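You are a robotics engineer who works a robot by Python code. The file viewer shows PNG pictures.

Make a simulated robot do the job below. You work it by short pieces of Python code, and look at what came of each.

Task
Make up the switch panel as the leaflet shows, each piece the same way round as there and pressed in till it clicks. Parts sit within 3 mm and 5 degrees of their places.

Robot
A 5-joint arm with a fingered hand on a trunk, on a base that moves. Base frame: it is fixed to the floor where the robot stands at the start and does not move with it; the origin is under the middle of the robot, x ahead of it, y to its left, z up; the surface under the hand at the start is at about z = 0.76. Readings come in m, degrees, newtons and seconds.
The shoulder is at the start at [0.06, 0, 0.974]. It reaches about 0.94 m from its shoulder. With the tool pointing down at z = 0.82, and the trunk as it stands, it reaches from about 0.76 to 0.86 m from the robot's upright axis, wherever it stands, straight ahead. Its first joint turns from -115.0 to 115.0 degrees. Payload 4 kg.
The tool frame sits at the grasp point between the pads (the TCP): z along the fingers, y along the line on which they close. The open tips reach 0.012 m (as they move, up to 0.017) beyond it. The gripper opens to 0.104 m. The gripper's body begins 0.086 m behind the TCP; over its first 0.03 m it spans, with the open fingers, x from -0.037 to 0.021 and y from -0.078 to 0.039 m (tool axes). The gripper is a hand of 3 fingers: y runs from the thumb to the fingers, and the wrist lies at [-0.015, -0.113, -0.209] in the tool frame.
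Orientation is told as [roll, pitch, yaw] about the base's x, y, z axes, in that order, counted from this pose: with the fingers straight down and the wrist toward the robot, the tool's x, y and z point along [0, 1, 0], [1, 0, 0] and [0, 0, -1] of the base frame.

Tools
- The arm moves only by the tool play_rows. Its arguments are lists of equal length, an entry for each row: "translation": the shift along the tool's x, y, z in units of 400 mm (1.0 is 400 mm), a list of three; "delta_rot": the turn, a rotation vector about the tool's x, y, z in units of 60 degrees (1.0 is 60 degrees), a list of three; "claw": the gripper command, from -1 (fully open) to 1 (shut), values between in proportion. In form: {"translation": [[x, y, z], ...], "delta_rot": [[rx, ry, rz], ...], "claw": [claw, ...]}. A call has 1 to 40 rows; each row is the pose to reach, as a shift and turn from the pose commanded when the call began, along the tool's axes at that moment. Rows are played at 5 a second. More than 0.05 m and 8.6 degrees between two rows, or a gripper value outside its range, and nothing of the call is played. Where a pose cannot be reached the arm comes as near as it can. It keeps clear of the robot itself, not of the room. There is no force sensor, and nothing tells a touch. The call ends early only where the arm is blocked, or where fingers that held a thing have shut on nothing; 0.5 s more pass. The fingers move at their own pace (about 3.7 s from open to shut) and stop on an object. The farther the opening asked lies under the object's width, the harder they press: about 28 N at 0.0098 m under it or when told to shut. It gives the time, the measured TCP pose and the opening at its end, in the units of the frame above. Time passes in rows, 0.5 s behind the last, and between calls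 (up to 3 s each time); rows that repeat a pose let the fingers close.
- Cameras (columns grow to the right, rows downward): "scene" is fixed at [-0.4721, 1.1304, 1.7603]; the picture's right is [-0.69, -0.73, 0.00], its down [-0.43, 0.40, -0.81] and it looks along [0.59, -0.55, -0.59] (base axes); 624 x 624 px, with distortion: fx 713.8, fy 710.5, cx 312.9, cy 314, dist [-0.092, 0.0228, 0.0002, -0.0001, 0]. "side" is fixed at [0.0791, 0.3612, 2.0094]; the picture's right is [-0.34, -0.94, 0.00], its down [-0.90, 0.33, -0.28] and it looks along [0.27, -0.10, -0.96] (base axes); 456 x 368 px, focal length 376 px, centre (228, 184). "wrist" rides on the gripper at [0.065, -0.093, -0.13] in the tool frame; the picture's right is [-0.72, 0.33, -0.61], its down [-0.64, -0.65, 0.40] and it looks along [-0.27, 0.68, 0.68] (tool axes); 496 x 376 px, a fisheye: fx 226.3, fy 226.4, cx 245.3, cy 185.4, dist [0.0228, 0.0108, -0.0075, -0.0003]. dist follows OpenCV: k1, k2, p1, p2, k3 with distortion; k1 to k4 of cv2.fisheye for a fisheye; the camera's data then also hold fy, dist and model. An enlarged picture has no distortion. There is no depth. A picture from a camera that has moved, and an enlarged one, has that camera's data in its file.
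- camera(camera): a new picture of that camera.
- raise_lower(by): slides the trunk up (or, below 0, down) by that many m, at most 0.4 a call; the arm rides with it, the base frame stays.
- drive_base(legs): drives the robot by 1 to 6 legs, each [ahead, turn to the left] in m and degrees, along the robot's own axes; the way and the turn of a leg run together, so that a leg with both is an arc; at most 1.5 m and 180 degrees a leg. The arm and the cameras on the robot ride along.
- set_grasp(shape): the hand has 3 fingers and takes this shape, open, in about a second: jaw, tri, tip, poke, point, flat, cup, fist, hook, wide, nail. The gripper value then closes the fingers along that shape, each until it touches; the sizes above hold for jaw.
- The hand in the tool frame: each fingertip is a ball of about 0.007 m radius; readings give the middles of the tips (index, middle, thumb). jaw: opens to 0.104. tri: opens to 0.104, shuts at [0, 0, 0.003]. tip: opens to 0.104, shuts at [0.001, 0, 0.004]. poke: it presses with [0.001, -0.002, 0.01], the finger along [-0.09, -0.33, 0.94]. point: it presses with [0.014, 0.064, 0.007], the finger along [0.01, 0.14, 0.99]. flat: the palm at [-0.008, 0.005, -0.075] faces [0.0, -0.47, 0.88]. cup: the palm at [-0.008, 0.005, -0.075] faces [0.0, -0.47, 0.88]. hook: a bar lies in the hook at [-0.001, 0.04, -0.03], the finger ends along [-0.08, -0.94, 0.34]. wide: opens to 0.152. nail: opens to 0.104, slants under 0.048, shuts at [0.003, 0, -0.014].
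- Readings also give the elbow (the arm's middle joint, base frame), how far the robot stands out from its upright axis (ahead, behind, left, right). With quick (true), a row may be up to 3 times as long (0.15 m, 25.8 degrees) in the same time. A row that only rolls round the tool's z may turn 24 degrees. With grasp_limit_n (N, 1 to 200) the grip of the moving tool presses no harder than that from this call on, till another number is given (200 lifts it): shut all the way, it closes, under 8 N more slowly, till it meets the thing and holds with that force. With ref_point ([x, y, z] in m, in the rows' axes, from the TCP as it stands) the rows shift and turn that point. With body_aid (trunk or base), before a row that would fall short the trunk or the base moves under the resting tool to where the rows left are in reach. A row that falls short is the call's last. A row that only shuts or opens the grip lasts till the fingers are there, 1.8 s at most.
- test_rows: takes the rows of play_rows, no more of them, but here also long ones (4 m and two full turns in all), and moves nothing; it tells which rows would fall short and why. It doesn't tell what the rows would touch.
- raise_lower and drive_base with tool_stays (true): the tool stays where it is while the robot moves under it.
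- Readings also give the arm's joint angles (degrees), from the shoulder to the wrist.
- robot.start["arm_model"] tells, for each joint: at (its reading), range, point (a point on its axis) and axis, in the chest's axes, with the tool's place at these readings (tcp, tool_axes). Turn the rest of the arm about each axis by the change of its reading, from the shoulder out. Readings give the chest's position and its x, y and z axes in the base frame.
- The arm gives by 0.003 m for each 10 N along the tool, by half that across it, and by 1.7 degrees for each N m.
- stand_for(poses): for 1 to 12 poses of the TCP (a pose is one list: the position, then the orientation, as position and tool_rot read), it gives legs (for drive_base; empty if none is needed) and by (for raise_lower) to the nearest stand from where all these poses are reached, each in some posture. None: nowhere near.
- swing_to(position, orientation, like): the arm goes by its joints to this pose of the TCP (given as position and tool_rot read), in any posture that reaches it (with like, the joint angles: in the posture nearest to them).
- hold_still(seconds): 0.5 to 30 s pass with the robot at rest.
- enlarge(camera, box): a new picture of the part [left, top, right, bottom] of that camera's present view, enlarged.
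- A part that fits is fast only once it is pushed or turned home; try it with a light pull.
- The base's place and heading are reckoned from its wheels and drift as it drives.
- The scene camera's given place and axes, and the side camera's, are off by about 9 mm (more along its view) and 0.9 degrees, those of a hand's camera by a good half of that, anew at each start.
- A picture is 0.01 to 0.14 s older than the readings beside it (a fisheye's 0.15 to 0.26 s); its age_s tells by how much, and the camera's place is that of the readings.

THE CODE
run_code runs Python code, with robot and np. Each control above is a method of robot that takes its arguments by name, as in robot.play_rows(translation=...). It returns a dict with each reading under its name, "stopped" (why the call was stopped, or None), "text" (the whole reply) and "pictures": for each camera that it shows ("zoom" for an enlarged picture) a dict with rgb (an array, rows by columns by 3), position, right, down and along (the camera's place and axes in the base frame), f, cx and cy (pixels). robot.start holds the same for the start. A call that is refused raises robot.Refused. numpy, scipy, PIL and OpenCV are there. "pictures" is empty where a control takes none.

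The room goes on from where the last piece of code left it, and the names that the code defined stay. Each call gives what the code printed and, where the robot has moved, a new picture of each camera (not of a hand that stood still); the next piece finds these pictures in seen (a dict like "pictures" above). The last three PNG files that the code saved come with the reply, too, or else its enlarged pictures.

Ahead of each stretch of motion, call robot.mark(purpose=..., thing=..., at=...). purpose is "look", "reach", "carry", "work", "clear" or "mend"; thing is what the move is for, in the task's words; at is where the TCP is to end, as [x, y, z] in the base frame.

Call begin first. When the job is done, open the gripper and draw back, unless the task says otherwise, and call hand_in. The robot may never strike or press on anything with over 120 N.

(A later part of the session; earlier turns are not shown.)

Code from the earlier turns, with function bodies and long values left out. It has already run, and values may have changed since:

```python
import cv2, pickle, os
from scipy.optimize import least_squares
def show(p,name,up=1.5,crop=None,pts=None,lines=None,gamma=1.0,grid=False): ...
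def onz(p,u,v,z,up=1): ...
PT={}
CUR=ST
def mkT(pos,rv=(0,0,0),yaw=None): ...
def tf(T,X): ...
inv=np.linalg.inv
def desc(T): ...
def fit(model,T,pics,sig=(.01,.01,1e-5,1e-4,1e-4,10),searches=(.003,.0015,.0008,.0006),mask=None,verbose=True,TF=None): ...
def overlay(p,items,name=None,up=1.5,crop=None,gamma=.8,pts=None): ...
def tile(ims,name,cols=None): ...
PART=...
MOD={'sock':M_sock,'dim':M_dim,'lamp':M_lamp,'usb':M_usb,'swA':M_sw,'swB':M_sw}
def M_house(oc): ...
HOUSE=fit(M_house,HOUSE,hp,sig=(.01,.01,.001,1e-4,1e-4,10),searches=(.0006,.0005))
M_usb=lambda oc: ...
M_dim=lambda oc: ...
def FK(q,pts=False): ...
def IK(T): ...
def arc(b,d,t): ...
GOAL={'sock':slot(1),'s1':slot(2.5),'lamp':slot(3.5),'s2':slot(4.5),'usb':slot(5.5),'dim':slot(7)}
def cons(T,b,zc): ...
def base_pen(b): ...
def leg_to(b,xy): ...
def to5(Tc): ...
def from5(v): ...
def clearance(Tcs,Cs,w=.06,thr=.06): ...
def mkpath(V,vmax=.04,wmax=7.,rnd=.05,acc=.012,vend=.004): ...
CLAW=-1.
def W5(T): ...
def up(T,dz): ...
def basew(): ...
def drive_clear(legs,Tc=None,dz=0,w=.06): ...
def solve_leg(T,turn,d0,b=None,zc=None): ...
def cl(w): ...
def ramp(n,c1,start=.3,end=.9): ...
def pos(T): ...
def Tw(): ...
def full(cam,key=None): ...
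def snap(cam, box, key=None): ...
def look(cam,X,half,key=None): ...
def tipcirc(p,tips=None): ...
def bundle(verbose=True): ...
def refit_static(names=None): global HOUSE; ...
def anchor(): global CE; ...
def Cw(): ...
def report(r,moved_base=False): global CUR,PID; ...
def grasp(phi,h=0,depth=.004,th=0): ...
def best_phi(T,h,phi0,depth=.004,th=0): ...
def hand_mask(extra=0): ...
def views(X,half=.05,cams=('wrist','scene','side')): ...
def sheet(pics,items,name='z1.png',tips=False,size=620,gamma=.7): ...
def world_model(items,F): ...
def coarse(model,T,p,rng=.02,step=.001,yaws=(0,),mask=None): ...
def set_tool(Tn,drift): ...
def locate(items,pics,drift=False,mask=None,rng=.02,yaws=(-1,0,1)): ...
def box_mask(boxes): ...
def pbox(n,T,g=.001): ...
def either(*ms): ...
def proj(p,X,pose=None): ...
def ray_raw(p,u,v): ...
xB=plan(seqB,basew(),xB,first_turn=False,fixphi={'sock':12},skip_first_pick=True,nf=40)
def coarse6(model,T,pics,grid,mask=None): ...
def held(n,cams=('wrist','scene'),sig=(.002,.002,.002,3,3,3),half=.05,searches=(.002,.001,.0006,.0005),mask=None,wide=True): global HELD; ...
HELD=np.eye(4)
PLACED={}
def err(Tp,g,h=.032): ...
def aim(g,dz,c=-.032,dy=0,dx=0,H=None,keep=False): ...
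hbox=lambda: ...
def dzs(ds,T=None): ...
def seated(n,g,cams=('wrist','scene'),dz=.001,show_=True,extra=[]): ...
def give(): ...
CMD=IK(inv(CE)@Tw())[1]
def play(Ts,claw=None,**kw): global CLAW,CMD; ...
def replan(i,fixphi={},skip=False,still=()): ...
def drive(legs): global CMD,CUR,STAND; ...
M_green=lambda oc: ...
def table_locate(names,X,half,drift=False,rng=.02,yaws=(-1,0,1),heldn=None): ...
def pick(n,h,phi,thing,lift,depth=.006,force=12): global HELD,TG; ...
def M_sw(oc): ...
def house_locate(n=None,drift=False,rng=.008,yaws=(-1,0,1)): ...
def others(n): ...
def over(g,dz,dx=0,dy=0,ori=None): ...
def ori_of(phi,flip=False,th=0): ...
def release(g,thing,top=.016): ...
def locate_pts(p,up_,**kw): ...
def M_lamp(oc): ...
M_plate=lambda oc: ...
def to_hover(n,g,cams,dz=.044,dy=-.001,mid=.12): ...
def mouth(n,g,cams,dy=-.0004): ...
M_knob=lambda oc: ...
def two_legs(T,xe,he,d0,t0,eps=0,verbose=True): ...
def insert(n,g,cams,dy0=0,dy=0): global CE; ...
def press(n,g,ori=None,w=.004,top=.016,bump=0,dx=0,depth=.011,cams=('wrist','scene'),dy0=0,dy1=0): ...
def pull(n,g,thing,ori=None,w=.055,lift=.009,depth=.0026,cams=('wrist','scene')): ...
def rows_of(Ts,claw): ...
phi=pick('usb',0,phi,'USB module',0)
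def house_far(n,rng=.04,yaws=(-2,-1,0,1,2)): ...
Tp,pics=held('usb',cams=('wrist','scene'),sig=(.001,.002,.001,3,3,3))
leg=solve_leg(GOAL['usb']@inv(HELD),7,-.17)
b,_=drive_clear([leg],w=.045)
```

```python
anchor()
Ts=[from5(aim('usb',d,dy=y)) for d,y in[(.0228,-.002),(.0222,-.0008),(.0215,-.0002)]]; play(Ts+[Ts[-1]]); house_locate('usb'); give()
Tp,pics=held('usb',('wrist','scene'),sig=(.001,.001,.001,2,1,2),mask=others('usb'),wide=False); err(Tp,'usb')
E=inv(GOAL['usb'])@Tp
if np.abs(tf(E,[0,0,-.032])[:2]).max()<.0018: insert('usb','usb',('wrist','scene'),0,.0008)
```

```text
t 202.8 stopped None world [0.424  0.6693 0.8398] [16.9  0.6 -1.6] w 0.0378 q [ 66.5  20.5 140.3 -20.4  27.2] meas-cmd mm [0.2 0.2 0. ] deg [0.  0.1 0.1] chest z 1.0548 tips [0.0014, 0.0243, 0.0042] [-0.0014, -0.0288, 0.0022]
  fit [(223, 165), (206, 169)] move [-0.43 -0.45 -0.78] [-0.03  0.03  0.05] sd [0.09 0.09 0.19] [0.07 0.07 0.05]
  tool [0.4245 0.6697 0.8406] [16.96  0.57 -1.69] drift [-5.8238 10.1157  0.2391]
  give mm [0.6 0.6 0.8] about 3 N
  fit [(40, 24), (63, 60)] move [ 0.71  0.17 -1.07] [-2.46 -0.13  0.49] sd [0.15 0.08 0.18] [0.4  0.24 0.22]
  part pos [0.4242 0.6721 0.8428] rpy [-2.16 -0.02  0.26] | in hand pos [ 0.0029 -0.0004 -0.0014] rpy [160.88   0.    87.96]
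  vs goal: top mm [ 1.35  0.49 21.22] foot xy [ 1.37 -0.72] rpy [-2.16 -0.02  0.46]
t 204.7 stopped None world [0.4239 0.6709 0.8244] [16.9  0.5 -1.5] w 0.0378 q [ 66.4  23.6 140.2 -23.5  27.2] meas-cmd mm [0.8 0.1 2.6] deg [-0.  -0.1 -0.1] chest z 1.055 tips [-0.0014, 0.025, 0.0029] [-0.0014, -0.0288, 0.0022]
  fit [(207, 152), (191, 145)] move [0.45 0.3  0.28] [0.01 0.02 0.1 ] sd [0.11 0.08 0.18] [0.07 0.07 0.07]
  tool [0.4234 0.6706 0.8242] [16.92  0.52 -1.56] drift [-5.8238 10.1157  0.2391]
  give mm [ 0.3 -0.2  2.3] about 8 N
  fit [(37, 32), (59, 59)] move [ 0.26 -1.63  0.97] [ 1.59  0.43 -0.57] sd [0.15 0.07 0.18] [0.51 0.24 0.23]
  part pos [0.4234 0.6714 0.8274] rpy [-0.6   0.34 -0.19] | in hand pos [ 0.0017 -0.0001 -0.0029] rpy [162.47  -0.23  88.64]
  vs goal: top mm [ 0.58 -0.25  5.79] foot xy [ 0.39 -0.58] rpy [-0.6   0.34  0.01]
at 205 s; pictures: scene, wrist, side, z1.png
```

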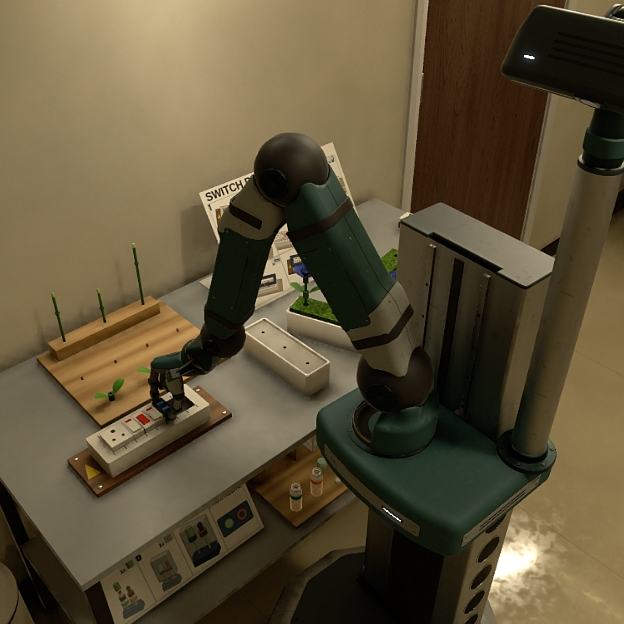

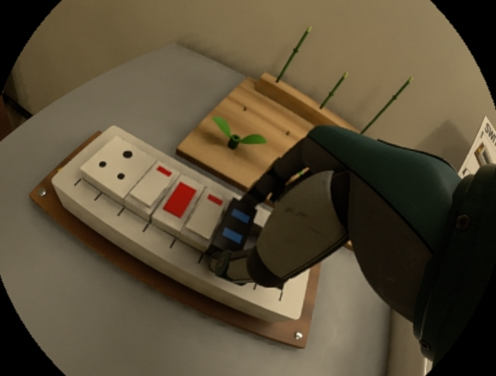

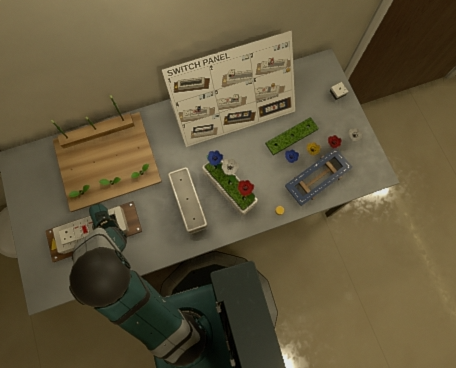

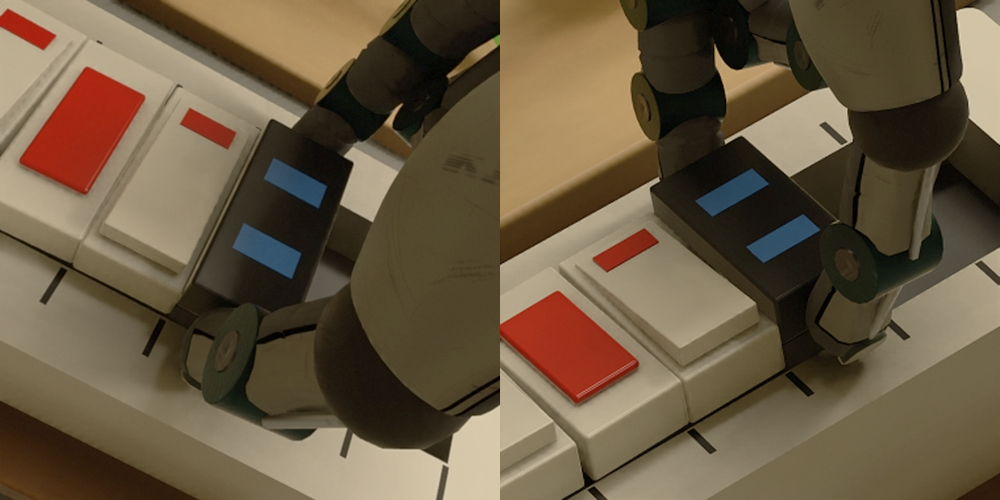

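```python
def release(g,thing,top=.016,dy=0,ori=None):
    robot.mark(purpose='work',thing=thing,at=pos(CE@over(g,0)))
    Ts=dzs([.003,.003,.009,.016])+[over(g,top,dy=dy)]
    play(Ts,[1]+[cl(.055)]*4)
def press(n,g,ori=None,w=.004,top=.016,bump=0,dx=0,depth=.0125,cams=('wrist','scene'),dy0=0,dy1=0):
    o0=to5(CMD)[3:]
    if ori is None: Ts=[CMD]; ori=o0
    else:
        k=max(7,int(np.ceil(np.abs(ori-o0).max()/4.5))); Ts=[over(g,top,dx*(i+1)/k,dy0,ori=o0+(ori-o0)*(i+1)/k) for i in range(k)]
    Ts+=[over(g,bump+d,dx,dy0+(dy1-dy0)*f,ori=ori) for d,f in zip(list(np.linspace(.009,-depth,7))+[-depth],[0,0,.3,.7,1,1,1,1])]
    play(Ts,cl(w)); PLACED[n]=GOAL[g]; house_locate(); give(); return seated(n,g,cams)
release('usb','USB module',top=.013,dy=-.0015)
Tp=press('usb','usb',w=.014,top=.013,dy0=-.0015,dy1=.0005); os.replace('z1.png','z2.png')
if (inv(GOAL['usb'])@Tp)[2,3]<.0002: Tp=pull('usb','usb','USB module',lift=.006)
```

```text
t 206.7 stopped None world [0.4233 0.669  0.8445] [16.9  0.6 -1.7] w 0.0565 q [ 66.6  19.4 140.6 -19.7  27.1] meas-cmd mm [-0.5 -0.1 -0.4] deg [ 0.1 -0.1 -0.1] chest z 1.055 tips [0.0004, 0.0356, 0.0043] [0.0004, -0.0354, 0.0028]
t 209.5 stopped None world [0.4245 0.6698 0.834 ] [17.1  0.5 -1.5] w 0.0137 q [ 66.4  22.1 140.  -21.6  27.2] meas-cmd mm [ 0.6 -1.3 14.5] deg [-0.1  0.2 -0. ] chest z 1.0547 tips [-0.0001, 0.0133, 0.0043] [-0.0007, -0.014, 0.0036]
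  fit [(236, 177), (220, 166)] move [ 0.23 -0.16 -0.02] [0.04 0.02 0.08] sd [0.09 0.08 0.17] [0.07 0.07 0.06]
  tool [0.4242 0.67   0.834 ] [17.1   0.47 -1.6 ] drift [-5.8238 10.1157  0.2391]
  give mm [ 0.4 -1.1 14.5] about 48 N
  coarse6 [ 0.      0.     -0.0005  0.      0.      0.    ] 4.83
  fit [(17, 17), (34, 34)] move [-0.03 -0.22  0.07] [ 0.19 -0.14  0.37] sd [0.18 0.1  0.25] [0.77 0.54 0.35]
  vs goal: top mm [-0.03 -0.22 -0.43] foot xy [ 0.04 -0.12] rpy [ 0.19 -0.14  0.37]
t 214.3 stopped None world [0.4243 0.6708 0.8237] [16.9  0.6 -1.6] w 0.04 q [ 66.5  23.7 140.  -23.3  27.2] meas-cmd mm [ 0.4  0.3 -1.3] deg [ 0.  -0.1 -0. ] chest z 1.0541 tips [0.0001, 0.0254, 0.0034] [0.0002, -0.0307, 0.003]
  fit [(217, 160), (201, 151)] move [-0.46  0.27 -0.1 ] [0.01 0.03 0.06] sd [0.1  0.08 0.17] [0.06 0.07 0.06]
  tool [0.4247 0.6706 0.8238] [16.88  0.6  -1.64] drift [-5.8238 10.1157  0.2391]
  give mm [ 0.9  0.  -1.2] about -4 N
  coarse6 [0. 0. 0. 0. 0. 0.] 5.8
  fit [(31, 26), (52, 50)] move [-0.06 -0.18 -0.06] [0.03 0.07 0.5 ] sd [0.13 0.07 0.16] [0.52 0.24 0.24]
  vs goal: top mm [-0.06 -0.18 -0.06] foot xy [-0.1  -0.16] rpy [0.03 0.07 0.5 ]
at 214 s; pictures: scene, wrist, side, z2.png, z1.png
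```

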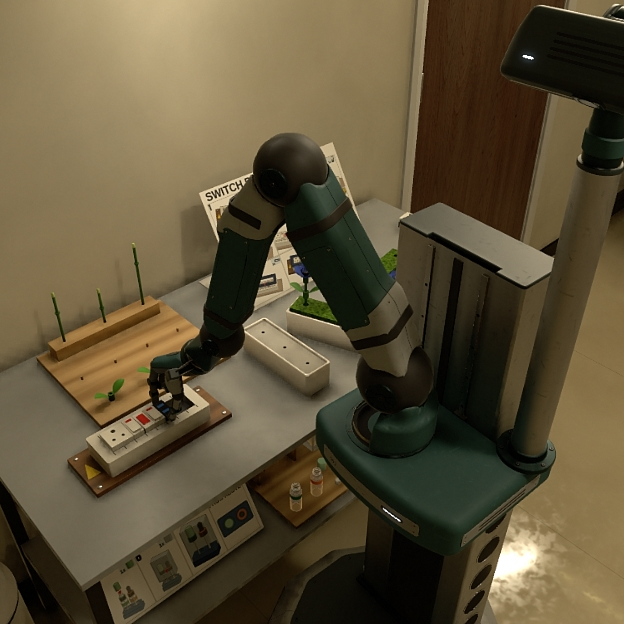

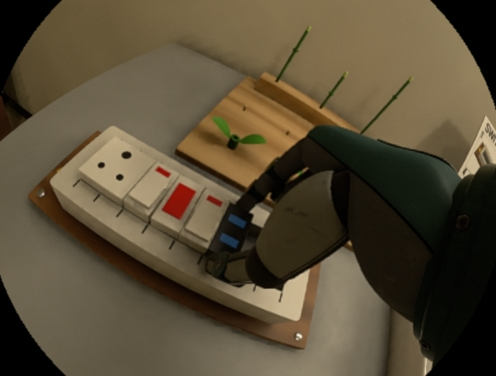

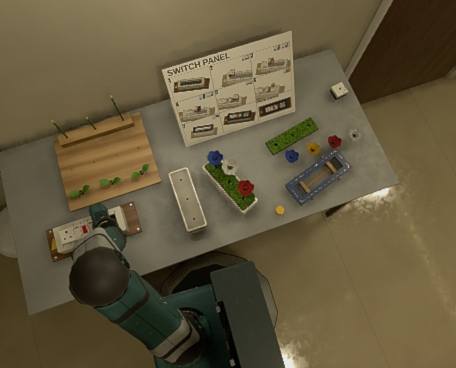

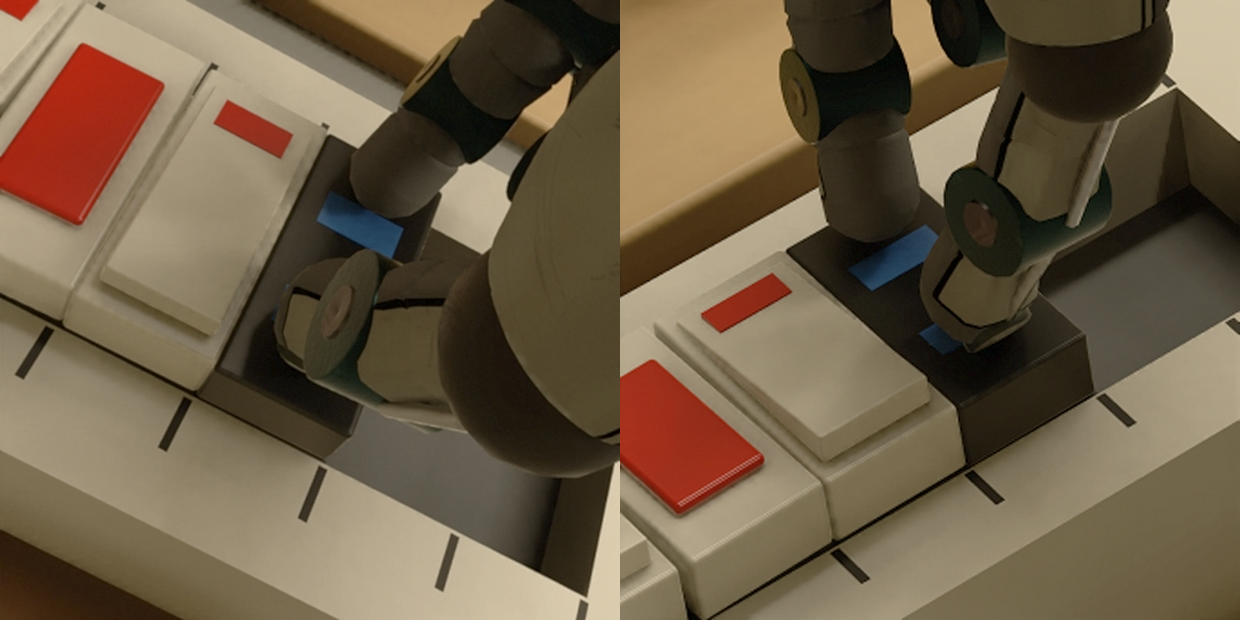

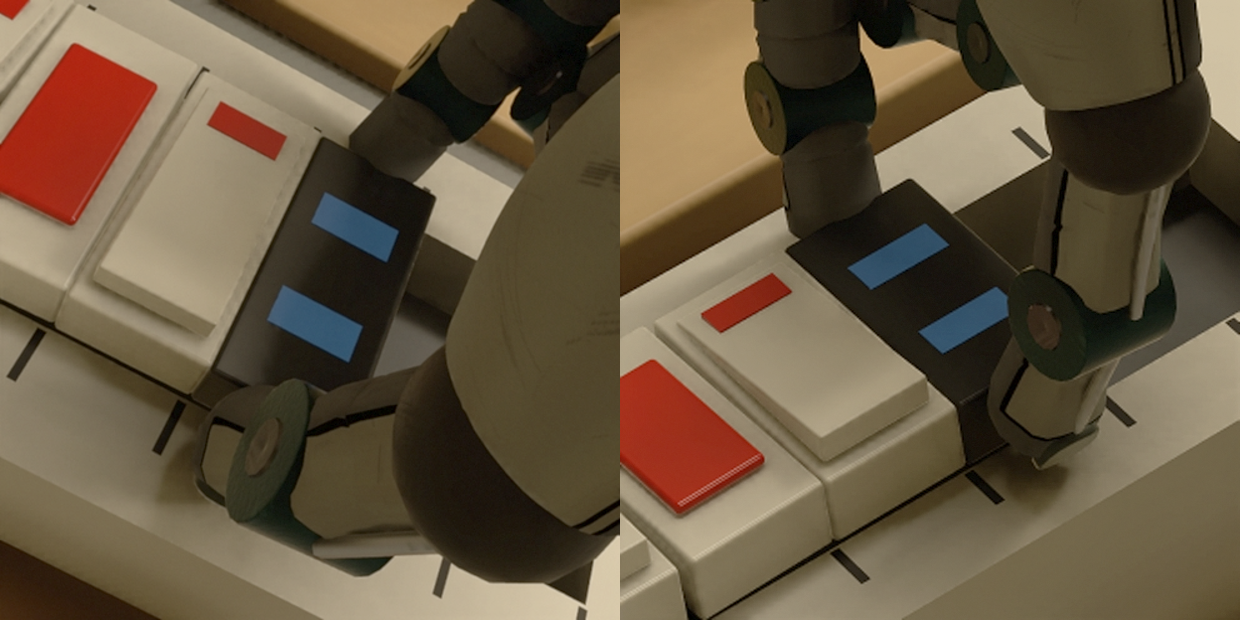

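```python
PLACED['usb']=Tp; b0=basew(); print(b0)
for ph in (30,32,34,36,38):
    s=least_squares(lambda x:[cons(T@grasp(ph,0,.006),arc(b0,*x),CE[2,3])[0] for T in (PART['dim'],GOAL['dim'])],[-.2,-28]); e=arc(b0,*s.x)
    print(ph,s.x,e,np.round(cons(PART['dim']@grasp(ph),e,CE[2,3]),3),np.round(cons(GOAL['dim']@grasp(ph),e,CE[2,3]),3),base_pen(e))
    for he in (58,):
        s=least_squares(lambda x:[cons(T@grasp(ph,0,.006),np.r_[x,he],CE[2,3])[0] for T in (PART['dim'],GOAL['dim'])],[0,.25]); e=np.r_[s.x,he]
        print('   ',e,np.round(cons(PART['dim']@grasp(ph),e,CE[2,3]),3),np.round(cons(GOAL['dim']@grasp(ph),e,CE[2,3]),3),base_pen(e),leg_to(b0,e[:2]))
```

```text
[ 0.0186  0.4352 86.202 ]
30 [-0.1618 37.6484] [  0.0599   0.2817 123.8504] [ -0.      0.694 171.942] [ 0.     0.345 90.485] [np.float64(0.1033058881775557), 0, 0, 0]
    [-0.0054  0.2807 58.    ] [ -0.      0.694 106.091] [ 0.     0.345 24.634] [0, 0, 0, 0] (np.float64(-0.15662556342760647), np.float64(-10.060147385667278))
32 [-0.1876 11.0577] [ 0.0243  0.248  97.2597] [ -0.     0.68 143.8 ] [ 0.     0.363 62.343] [0, 0, 0, 0]
    [-0.0151  0.2566 58.    ] [ -0.     0.68 104.54] [ 0.     0.363 23.084] [0, 0, 0, 0] (np.float64(-0.18221931831778168), np.float64(-13.78344792757207))
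34 [-0.2112  0.1753] [ 0.005   0.2245 86.3773] [ -0.      0.666 131.455] [ 0.     0.38  49.999] [0, 0, 0, 0]
    [-0.023   0.2335 58.    ] [ -0.      0.666 103.078] [ 0.     0.38  21.621] [0, 0, 0, 0] (np.float64(-0.20664234215210722), np.float64(-15.7454523573615))
36 [-0.2337 -4.8199] [-0.0066  0.203  81.3822] [ -0.      0.653 125.083] [ 0.     0.396 43.627] [0, 0, 0, 0]
    [-0.0294  0.2114 58.    ] [ -0.      0.653 101.701] [ 0.     0.396 20.245] [0, 0, 0, 0] (np.float64(-0.2297220069792364), np.float64(-16.646409214380583))
38 [-0.2551 -7.144 ] [-0.0141  0.1824 79.058 ] [ -0.      0.639 121.465] [ 0.     0.41  40.008] [0, 0, 0, 0]
    [-0.0345  0.1904 58.    ] [ -0.      0.639 100.407] [ 0.    0.41 18.95] [0, 0, 0, 0] (np.float64(-0.2514052887601337), np.float64(-16.884599633235666))
at 214 s; pictures: none, as the robot has not moved
```

```python
phi=34; TG=PART['dim']@grasp(phi,0,.006)
legs,e=two_legs(TG,-.023,58,-.21,-5)
v0=to5(CMD); v2=np.r_[.09,-.50,1.09-CE[2,3],136,45]
Ts=mkpath([v0,v0+[0,0,.06,0,0],v2],rnd=.04); _,bad=clearance(Ts,[CE]*len(Ts)); b,_=drive_clear(legs,Ts[-1]); assert not bad and all(v[0]>.04 for v in b.values())
robot.mark(purpose='clear',thing='USB module',at=pos(CE@Ts[-1]))
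play([CMD]+Ts,cl(.06))
robot.mark(purpose='reach',thing='dimmer module',at=pos(TG))
drive(legs)
pw=full('wrist')
show(pw,'z1.png',2.2,pts=proj(pw,np.array([PT[k] for k in ['knob','g1','g2','g3','cv1','cv2','cv3','cv4','pl1','pl2','pl3','lfTR','lfTL']])))
```

```text
legs [[-0.104, -1.694], [-0.104, -26.508]] -> [-0.023   0.2335 58.    ] [  0.      0.666 103.078] pen [0 0 0 0]
  clear {} q [ 66.5   -4.16 120.91 -21.78  27.06   0.31] [ 90.64  21.84 140.44  19.21  45.01   0.41] 
  ends [-0.023   0.2335 58.    ]
  clear {} q [ 90.64  -4.12 120.91  19.21  45.01   0.41] [ 90.64  -4.12 120.91  19.21  45.01   0.41] 
t 218.4 stopped None world [0.5238 0.4921 1.0907] [ 29.6   2.4 -38.9] w 0.061 q [ 90.6  -4.2 120.9  19.3  45.2] meas-cmd mm [0.3 0.3 1.2] deg [-0.   0.1  0. ] chest z 1.0541 tips [-0.0001, 0.0377, 0.0041] [-0.0005, -0.0391, 0.0038]
  FK-CMD [ 0.5  0.4 -0. ]
t 221.2 stopped None world [0.4528 0.0521 1.0904] [ 29.5   2.4 -66.7] w 0.061 q [ 90.6  -4.2 121.   19.2  45.2] meas-cmd mm [-0. -0. -0.] deg [ 0. -0. -0.] chest z 1.0545 tips [-0.0001, 0.0377, 0.0041] [-0.0005, -0.0391, 0.0038]
base [-0.0201  0.2378 58.3606] [-0.0119, 0.224, 58.3]
at 221 s; pictures: scene, wrist, side, z1.png
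```

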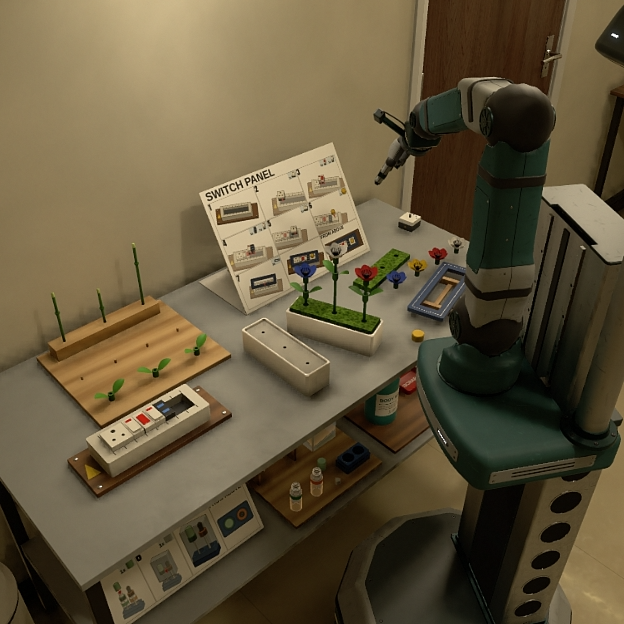

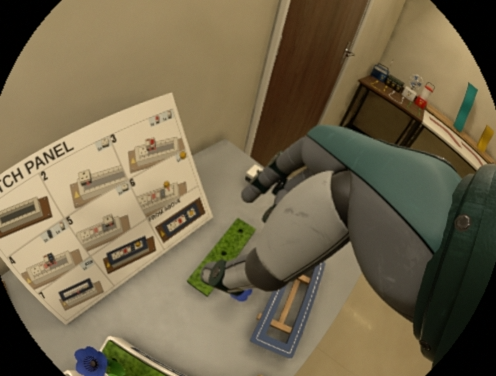

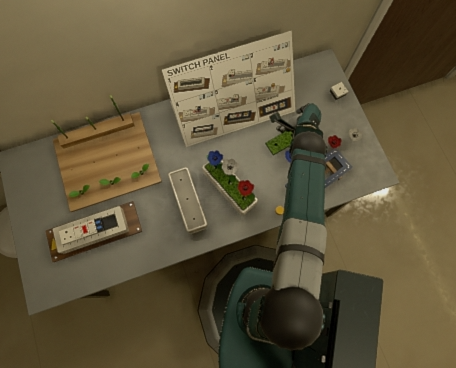

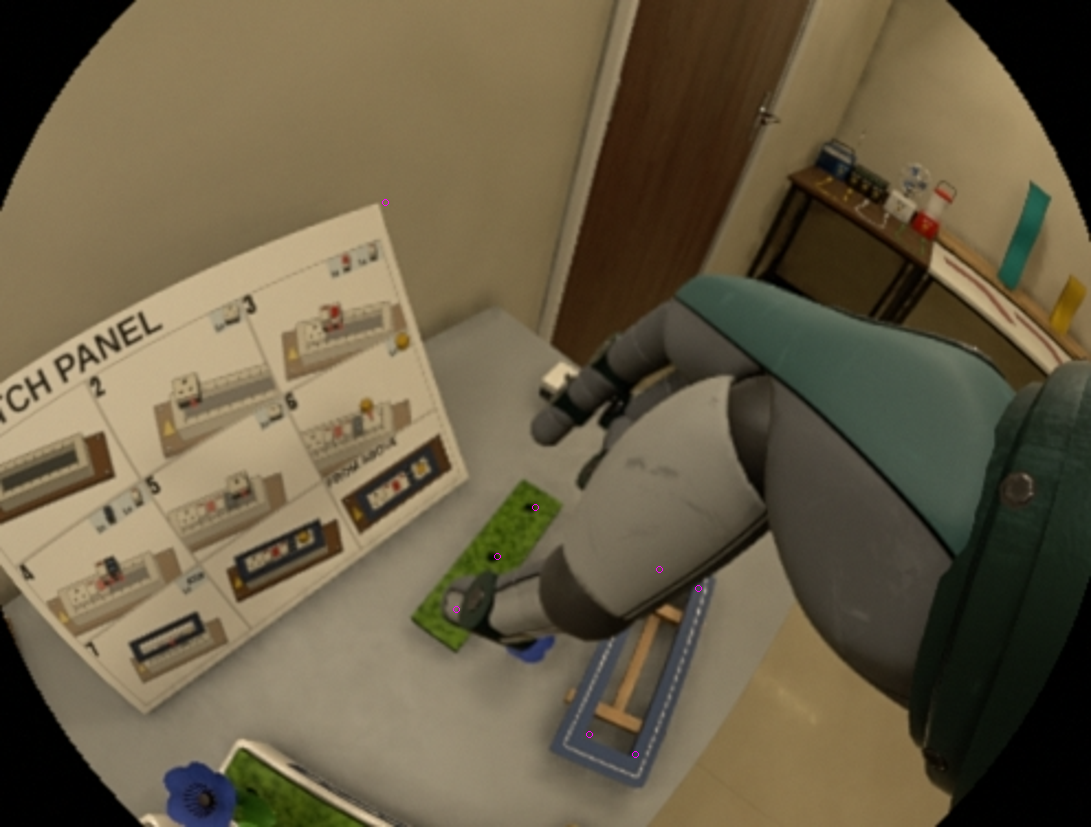

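```python
locate_pts(pw,2.2,g2=(493,556),g3=(532,507),lfTR=(380,204),cv4=(584,734),cv3=(630,754))
pw,pa,items=table_locate(['cover'],[.4,-.05,.78],.13,drift=True,rng=.003,yaws=(0,)); anchor(); print(basew())
phi=best_phi(PART['dim'],0,phi); TG=PART['dim']@grasp(phi,0,.006); print(phi,best_phi(GOAL['dim'],0,phi),IK(inv(CE)@TG)[0],IK(inv(CE)@TG)[3])
Ts=mkpath([to5(CMD),W5(up(TG,.13))*[1,.97,1,1,1],W5(up(TG,.05))],rnd=.08,vend=.002); b,bad=clearance(Ts,[CE]*len(Ts)); assert not bad and all(v[0]>.03 for v in b.values())
play(Ts+[Ts[-1]]*2)
pw,pa,items=table_locate(['dim'],PART['dim'][:3,3],.06,drift=True,rng=.008,yaws=(0,)); anchor(); print(basew())
print(best_phi(PART['dim'],0,phi),best_phi(GOAL['dim'],0,phi))
sheet([pa,look('scene',PART['dim'][:3,3]+[0,0,.025],.07)],items,tips=True,size=550)
```

```text
res [ 0.  -0.1 -0.6  0.   0.1 -0.9  0.2  0.3  0.3  0.2] drift [-9.286   7.3553  0.1716]
  coarse -2.0 -1.0 0 score 2.91 next 2.82
  fit [(338, 328), (311, 291)] move [0.66 2.53 0.03] [-0.   -0.02  0.26] sd [0.45 0.48 0.31] [0.08 0.07 0.06]
  tool [0.4508 0.0472 1.0904] [ 29.46   2.41 -67.02] drift [-8.1335  7.9066 -0.0895]
[-0.0211  0.2357 58.032 ]
33.75512065453244 33.97841356292396 [103.3186  74.8832  46.579   10.0722  47.9522] 0.6669515391274116
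  clear {} q [91.07 -2.98 49.66  8.61 45.07  0.41] [103.53  69.02 120.37  18.51  47.96   0.66] 
t 224.8 stopped None world [ 0.6179 -0.2764  0.8388] [ 33.8  -0.2 -81.6] w 0.061 q [103.4  68.7  50.3  12.4  48. ] meas-cmd mm [-0.6 -0.9  0.5] deg [-0.1  0.1 -0.1] chest z 1.0545 tips [-0.0001, 0.0377, 0.0041] [-0.0005, -0.0391, 0.0038]
  coarse 0.0 0.0 0 score 2.38 next 1.22
  fit [(41, 39), (42, 42)] move [-0.51 -0.05  0.12] [-0.   -0.   -0.13] sd [0.15 0.22 0.37] [0.08 0.08 0.27]
  tool [ 0.6184 -0.2763  0.8386] [ 33.84  -0.16 -81.48] drift [-8.2544  6.5796  0.037 ]
[-0.0231  0.2334 58.2105]
34.01695849967381 33.923549234361396
at 225 s; pictures: scene, wrist, side, z1.png
```

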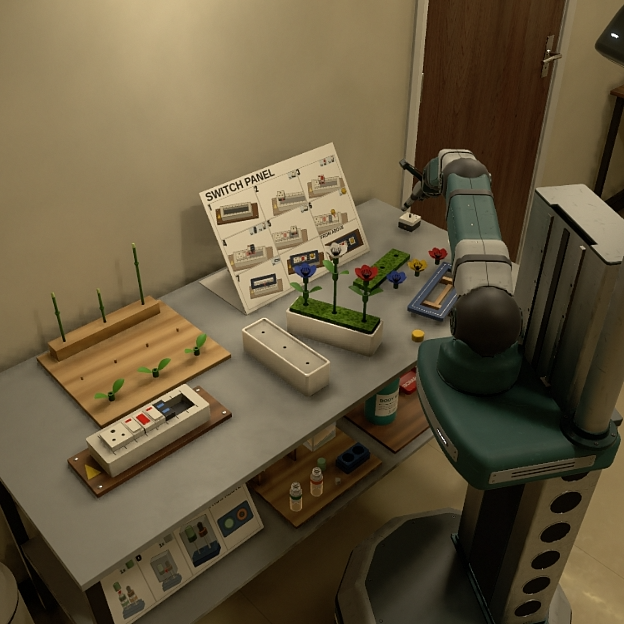

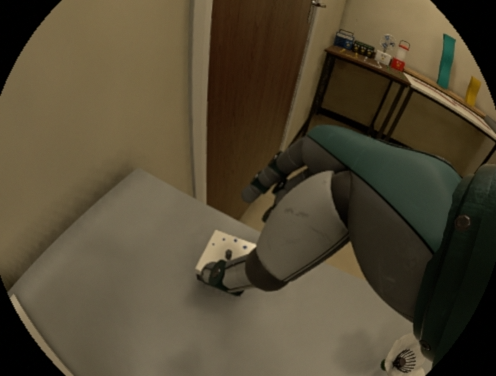

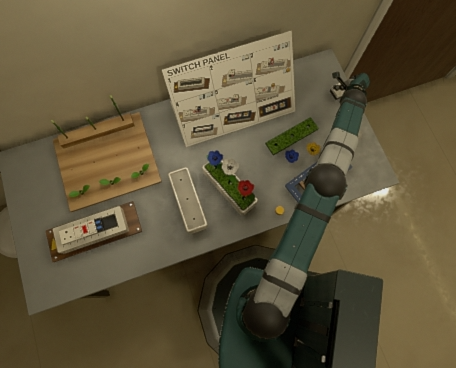

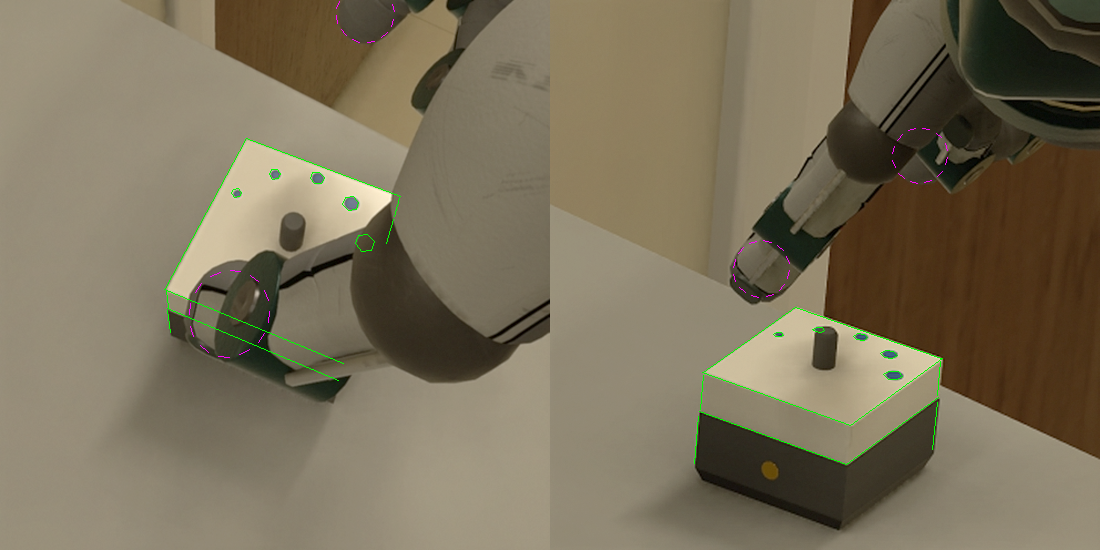

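```python
phi=pick('dim',0,phi,'dimmer module',0); assert .034<CUR['gripper_width']<.046
def pol(q1,r,z,ori): a=np.radians(-q1); return np.r_[.06+r*np.cos(a),r*np.sin(a),z-CE[2,3],ori]
v0=to5(CMD); o=v0[3:]
Ts=mkpath([v0,v0+[0,.005,.07,0,0],pol(82,.57,1.10,o),pol(58,.54,1.10,o),aim('dim',.15),aim('dim',.044)],rnd=.07,vend=.002); b,bad=clearance(Ts,[CE]*len(Ts),thr=.1,w=.045); print(len(Ts))
assert not bad and all(v[0]>.05 for v in b.values())
t=robot.test_rows(**rows_of(Ts[:40],CLAW))['text']; assert t.startswith('every'),t
robot.mark(purpose='carry',thing='dimmer module',at=pos(GOAL['dim']@inv(HELD)))
play(Ts+[Ts[-1]]*2)
house_locate('dim',True,.008); anchor()
Tp,pics=held('dim',('wrist','scene'),sig=(.001,.002,.001,3,3,3),mask=others('dim')); err(Tp,'dim'); sheet(pics,[(M_dim,Tp),(M_house,HOUSE,(255,255,0))],size=600)
print(IK(inv(CE)@GOAL['dim']@inv(HELD))[::2])
```

```text
phi 34.01695045990331
  clear {} q [103.28  69.68  46.96   9.86  48.07   0.66] [103.3   74.74  49.49  12.37  48.29   0.67] 
t 227.8 stopped None world [ 0.6194 -0.2749  0.7877] [ 34.    0.1 -81.7] w 0.038 q [103.3  74.5  47.4   9.6  48.3] meas-cmd mm [ 0.9  0.6 -0.6] deg [ 0.1 -0.   0.1] chest z 1.0545 tips [0.0004, 0.0256, 0.0032] [0.0005, -0.0297, 0.0023]
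  clear {'heads': (0.079, 'wrist'), 'leaves': (0.078, 'finger')} q [ 21.81  -1.4   47.93 -24.08  48.29   0.37] [103.31  73.54 129.18  14.86  48.36   0.66] 
34
t 235.3 stopped None world [0.425  0.6363 0.8638] [34.2 -0.1 -0.3] w 0.0378 q [ 21.8  28.3 127.2 -24.4  48.5] meas-cmd mm [1.3 1.  1.3] deg [-0.1  0.2 -0. ] chest z 1.0545 tips [-0.0005, 0.024, 0.0037] [-0.0012, -0.0301, 0.0029]
  coarse -2.0 0.0 0 score 3.3 next 2.76
  fit [(230, 161), (184, 145)] move [ 0.66 -0.31 -0.34] [-0.02  0.02  0.03] sd [0.12 0.14 0.25] [0.07 0.08 0.06]
  tool [0.4263 0.6366 0.8641] [34.24 -0.15 -0.34] drift [-7.1958  7.0825  0.0114]
  coarse6 [ 0.    -0.001  0.     0.     0.     2.   ] 6.65
  fit [(68, 59), (99, 95)] move [-0.34  0.19 -0.1 ] [-0.15 -0.6  -1.35] sd [0.09 0.05 0.09] [0.22 0.22 0.16]
  part pos [0.425  0.6383 0.8671] rpy [ 0.08 -0.76  0.31] | in hand pos [ 0.0031 -0.0013 -0.0016] rpy [145.84   0.14  89.12]
  vs goal: top mm [ 2.29  0.55 45.5 ] foot xy [2.72 0.6 ] rpy [ 0.08 -0.76  0.51]
(array([ 21.7233,  35.3129, 126.4473, -29.6268,  49.0485]), np.float64(0.18310885792106163))
at 235 s; pictures: scene, wrist, side, z1.png
```

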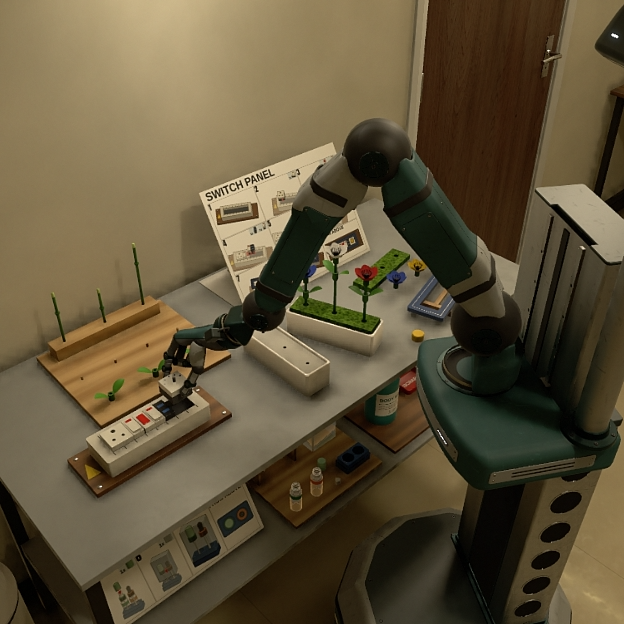

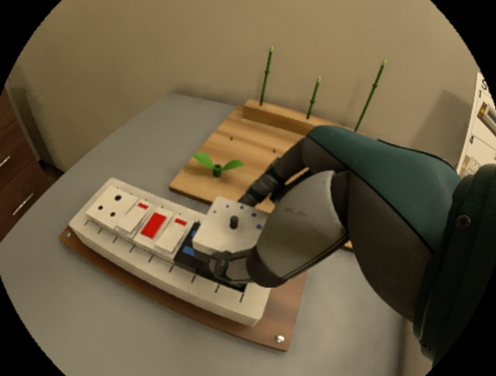

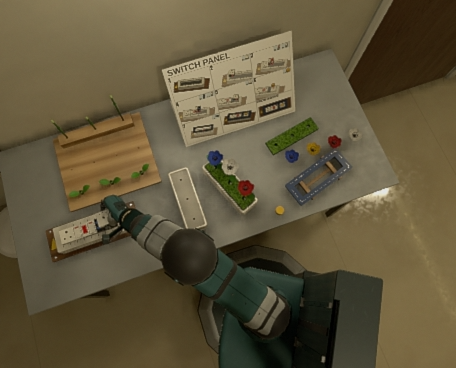

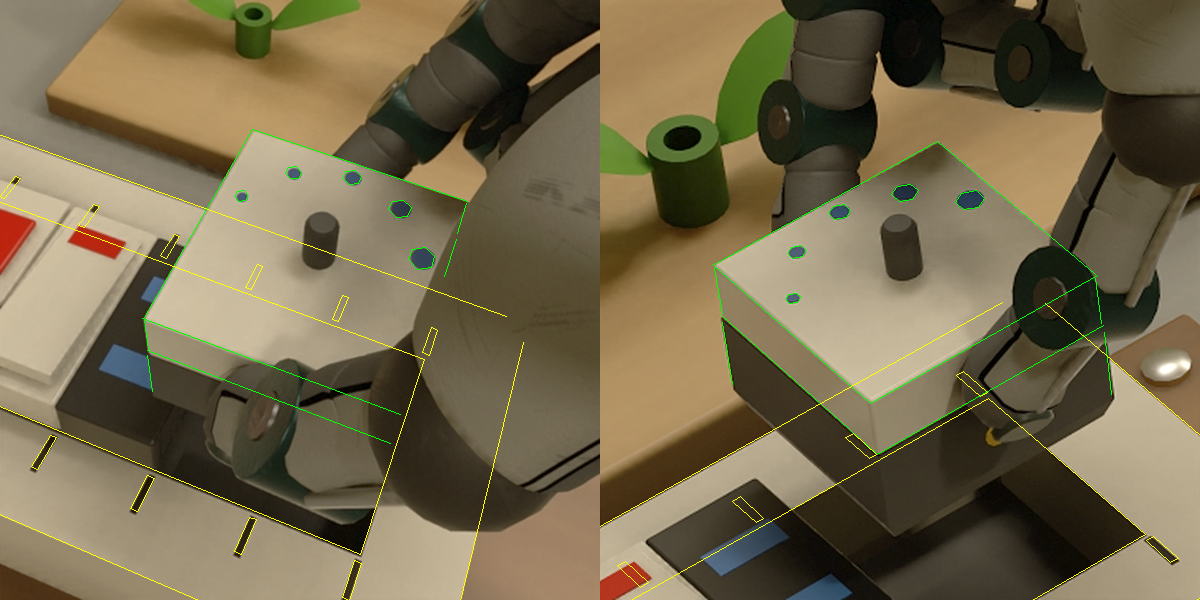

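```python
import inspect
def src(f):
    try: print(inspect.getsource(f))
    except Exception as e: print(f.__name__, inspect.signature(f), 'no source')
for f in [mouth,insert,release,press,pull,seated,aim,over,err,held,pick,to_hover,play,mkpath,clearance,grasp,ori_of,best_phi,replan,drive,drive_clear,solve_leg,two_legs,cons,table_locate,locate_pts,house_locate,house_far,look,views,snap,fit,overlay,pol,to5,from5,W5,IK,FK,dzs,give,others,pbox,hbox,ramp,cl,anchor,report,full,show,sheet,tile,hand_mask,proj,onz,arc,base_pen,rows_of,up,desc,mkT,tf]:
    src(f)
print(desc(Tw()), basew())
```

```text
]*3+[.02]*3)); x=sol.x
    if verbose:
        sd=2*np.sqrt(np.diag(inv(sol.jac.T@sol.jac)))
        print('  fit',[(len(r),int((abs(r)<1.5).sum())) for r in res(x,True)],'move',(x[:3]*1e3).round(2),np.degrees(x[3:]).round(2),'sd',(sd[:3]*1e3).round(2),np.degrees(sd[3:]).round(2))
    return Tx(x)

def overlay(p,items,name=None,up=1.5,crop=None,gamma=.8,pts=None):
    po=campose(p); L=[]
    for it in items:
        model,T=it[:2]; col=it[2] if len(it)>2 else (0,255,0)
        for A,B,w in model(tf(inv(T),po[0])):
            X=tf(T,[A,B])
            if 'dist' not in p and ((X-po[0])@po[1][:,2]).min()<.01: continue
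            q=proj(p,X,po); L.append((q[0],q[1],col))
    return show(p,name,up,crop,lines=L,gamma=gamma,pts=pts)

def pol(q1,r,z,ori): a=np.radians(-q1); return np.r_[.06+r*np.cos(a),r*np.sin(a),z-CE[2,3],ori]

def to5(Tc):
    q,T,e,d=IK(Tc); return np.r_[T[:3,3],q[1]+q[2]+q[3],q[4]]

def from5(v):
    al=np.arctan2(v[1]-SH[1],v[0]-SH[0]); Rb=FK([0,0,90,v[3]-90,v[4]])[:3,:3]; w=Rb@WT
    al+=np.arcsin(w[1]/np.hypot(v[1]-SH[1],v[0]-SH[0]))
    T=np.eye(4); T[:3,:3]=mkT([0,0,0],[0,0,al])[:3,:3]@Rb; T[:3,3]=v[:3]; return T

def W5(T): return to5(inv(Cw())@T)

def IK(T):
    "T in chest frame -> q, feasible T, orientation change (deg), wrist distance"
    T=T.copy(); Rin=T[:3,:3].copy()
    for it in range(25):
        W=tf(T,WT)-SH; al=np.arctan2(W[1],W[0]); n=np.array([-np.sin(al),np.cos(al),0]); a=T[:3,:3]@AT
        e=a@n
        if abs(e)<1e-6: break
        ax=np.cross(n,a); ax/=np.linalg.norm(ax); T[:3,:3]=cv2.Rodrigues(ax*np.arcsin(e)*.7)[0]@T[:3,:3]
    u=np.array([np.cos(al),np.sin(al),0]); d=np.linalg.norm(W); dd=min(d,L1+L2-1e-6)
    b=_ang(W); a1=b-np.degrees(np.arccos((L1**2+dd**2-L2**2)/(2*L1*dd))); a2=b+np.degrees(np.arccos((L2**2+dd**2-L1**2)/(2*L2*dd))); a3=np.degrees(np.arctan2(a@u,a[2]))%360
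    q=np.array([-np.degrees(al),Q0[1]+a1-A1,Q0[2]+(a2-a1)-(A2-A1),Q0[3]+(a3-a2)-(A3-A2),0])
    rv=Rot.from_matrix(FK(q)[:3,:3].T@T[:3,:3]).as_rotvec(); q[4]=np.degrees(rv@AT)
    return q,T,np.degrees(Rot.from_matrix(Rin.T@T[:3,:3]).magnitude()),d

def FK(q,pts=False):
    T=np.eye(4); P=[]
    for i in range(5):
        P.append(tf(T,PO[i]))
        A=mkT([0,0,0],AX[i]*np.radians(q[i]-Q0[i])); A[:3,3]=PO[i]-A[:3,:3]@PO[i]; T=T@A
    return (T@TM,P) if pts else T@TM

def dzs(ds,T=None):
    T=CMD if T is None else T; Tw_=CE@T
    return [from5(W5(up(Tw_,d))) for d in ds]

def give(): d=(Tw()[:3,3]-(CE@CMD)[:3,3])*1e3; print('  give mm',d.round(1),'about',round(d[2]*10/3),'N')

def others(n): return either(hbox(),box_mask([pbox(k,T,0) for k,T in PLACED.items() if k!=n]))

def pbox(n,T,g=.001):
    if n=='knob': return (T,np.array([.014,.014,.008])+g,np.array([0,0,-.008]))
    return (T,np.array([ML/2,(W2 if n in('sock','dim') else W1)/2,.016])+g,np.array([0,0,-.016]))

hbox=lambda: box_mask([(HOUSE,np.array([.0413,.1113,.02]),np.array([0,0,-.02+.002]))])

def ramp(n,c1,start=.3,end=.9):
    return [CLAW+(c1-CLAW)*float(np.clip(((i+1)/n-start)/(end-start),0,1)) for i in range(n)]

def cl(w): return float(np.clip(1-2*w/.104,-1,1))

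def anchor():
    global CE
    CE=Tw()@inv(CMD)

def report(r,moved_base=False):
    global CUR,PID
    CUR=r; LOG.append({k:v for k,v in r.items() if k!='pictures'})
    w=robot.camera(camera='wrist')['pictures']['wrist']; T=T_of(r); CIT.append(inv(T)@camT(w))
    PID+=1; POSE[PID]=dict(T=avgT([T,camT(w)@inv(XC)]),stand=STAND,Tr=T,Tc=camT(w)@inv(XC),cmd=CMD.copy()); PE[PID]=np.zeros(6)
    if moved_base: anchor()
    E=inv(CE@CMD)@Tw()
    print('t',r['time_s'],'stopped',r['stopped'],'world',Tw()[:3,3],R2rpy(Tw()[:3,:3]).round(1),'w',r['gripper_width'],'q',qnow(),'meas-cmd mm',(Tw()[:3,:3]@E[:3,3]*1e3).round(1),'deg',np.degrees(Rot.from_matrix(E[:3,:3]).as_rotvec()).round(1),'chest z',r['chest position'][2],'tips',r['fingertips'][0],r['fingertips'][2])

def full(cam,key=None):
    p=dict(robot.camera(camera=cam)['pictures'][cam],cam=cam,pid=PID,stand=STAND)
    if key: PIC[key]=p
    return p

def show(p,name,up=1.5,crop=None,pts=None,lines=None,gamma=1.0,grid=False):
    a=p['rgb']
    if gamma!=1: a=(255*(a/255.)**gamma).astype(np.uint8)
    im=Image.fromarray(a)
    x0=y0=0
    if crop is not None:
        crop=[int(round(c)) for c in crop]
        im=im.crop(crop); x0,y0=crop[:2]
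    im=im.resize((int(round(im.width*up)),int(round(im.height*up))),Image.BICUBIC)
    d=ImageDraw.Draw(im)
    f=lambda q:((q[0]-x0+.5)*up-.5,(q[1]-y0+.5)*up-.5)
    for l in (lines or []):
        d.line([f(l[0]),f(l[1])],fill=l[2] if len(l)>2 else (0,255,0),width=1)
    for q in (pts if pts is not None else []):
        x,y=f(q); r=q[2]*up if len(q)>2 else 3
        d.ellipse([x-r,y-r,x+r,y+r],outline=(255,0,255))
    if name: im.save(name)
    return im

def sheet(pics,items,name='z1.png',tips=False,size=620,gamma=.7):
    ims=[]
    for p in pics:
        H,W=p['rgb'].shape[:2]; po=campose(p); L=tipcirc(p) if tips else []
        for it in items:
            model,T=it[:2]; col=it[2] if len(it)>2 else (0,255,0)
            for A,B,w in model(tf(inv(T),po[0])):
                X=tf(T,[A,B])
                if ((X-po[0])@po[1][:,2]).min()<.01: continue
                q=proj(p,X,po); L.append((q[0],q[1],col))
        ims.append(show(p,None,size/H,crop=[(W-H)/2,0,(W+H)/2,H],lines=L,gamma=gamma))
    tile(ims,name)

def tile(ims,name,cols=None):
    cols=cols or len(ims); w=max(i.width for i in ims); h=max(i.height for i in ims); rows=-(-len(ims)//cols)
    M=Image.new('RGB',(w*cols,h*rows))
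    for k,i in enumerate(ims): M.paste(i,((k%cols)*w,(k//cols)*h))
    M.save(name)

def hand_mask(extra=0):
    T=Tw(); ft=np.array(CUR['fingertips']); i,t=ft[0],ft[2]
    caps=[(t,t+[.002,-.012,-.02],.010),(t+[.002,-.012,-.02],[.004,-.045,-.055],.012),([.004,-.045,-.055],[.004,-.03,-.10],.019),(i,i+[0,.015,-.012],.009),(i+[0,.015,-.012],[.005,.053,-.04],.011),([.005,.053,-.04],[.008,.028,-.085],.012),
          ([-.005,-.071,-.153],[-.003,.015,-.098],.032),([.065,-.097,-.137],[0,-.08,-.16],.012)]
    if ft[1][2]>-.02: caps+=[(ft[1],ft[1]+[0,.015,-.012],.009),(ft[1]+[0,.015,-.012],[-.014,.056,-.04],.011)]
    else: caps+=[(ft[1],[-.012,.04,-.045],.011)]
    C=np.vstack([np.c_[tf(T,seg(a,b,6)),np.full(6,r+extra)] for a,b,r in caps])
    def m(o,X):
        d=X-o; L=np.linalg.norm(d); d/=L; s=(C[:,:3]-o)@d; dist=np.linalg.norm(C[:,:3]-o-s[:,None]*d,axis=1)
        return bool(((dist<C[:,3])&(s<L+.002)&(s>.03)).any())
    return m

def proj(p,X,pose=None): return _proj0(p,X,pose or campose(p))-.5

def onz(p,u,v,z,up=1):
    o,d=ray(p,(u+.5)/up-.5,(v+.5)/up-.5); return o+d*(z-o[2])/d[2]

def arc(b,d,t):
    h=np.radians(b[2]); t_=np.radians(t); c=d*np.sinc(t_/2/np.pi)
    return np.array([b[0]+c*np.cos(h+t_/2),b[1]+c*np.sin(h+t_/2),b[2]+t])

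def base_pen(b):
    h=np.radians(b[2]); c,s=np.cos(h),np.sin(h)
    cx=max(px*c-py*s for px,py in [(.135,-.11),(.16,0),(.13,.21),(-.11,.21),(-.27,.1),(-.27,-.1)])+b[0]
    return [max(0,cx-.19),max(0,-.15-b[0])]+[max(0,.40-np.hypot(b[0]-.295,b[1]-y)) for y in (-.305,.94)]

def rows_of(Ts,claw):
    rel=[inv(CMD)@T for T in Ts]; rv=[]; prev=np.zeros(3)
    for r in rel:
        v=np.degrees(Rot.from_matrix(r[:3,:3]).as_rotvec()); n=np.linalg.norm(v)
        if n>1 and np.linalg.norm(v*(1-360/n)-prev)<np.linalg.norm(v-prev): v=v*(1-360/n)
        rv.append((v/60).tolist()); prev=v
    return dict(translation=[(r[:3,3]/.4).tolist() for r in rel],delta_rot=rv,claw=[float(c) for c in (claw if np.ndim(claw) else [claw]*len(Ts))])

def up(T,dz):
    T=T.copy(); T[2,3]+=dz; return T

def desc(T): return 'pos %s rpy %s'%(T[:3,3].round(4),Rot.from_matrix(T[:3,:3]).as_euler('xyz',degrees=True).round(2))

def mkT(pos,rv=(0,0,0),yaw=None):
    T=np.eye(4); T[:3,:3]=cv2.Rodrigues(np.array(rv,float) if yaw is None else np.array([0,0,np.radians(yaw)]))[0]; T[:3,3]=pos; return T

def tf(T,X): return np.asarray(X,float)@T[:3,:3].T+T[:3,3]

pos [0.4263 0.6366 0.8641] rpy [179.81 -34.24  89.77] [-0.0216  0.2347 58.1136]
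at 235 s; pictures: none, as the robot has not moved
```

```python
for k,T in PLACED.items(): print(k,desc(T))
print(desc(GOAL['dim']))
ok=mouth('dim','dim',('wrist','scene'),dy=-.0001); print(ok)
```

```text
sock pos [0.4231 0.7734 0.8214] rpy [ 0.06 -0.31 -0.63]
swB pos [0.4231 0.739  0.8215] rpy [ 0.12 -0.02 -0.49]
lamp pos [0.4228 0.7161 0.8216] rpy [0.29 0.07 1.62]
swA pos [0.4229 0.6934 0.8215] rpy [0.03 0.01 0.42]
usb pos [0.4228 0.6714 0.8216] rpy [0.03 0.07 0.3 ]
pos [0.4227 0.6378 0.8216] rpy [ 0.   0.  -0.2]
t 236.8 stopped None world [0.4237 0.6366 0.8421] [34.2  1.  -0.7] w 0.0378 q [ 21.7  31.5 126.9 -26.4  49.2] meas-cmd mm [-0.4  0.7  0.5] deg [ 0.2 -0.   0.1] chest z 1.0545 tips [-0.0005, 0.024, 0.0037] [-0.0012, -0.0301, 0.0029]
  fit [(227, 163), (185, 151)] move [-0.67  0.97 -0.54] [-0.02  0.05  0.03] sd [0.12 0.14 0.25] [0.07 0.08 0.06]
  tool [0.4243 0.6356 0.8426] [34.23  0.91 -0.73] drift [-7.1958  7.0825  0.0114]
  give mm [ 0.3 -0.3  1. ] about 3 N
  fit [(69, 46), (100, 93)] move [-0.23  0.14  0.02] [-0.31  0.11 -0.38] sd [0.08 0.05 0.09] [0.25 0.24 0.16]
  part pos [0.4228 0.6374 0.8457] rpy [-0.24  0.41 -0.46] | in hand pos [ 0.0032 -0.0016 -0.0015] rpy [145.53   0.26  89.5 ]
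  vs goal: top mm [ 0.11 -0.31 24.05] foot xy [-0.12 -0.44] rpy [-0.24  0.41 -0.26]
True
at 237 s; pictures: scene, wrist, side, z1.png
```

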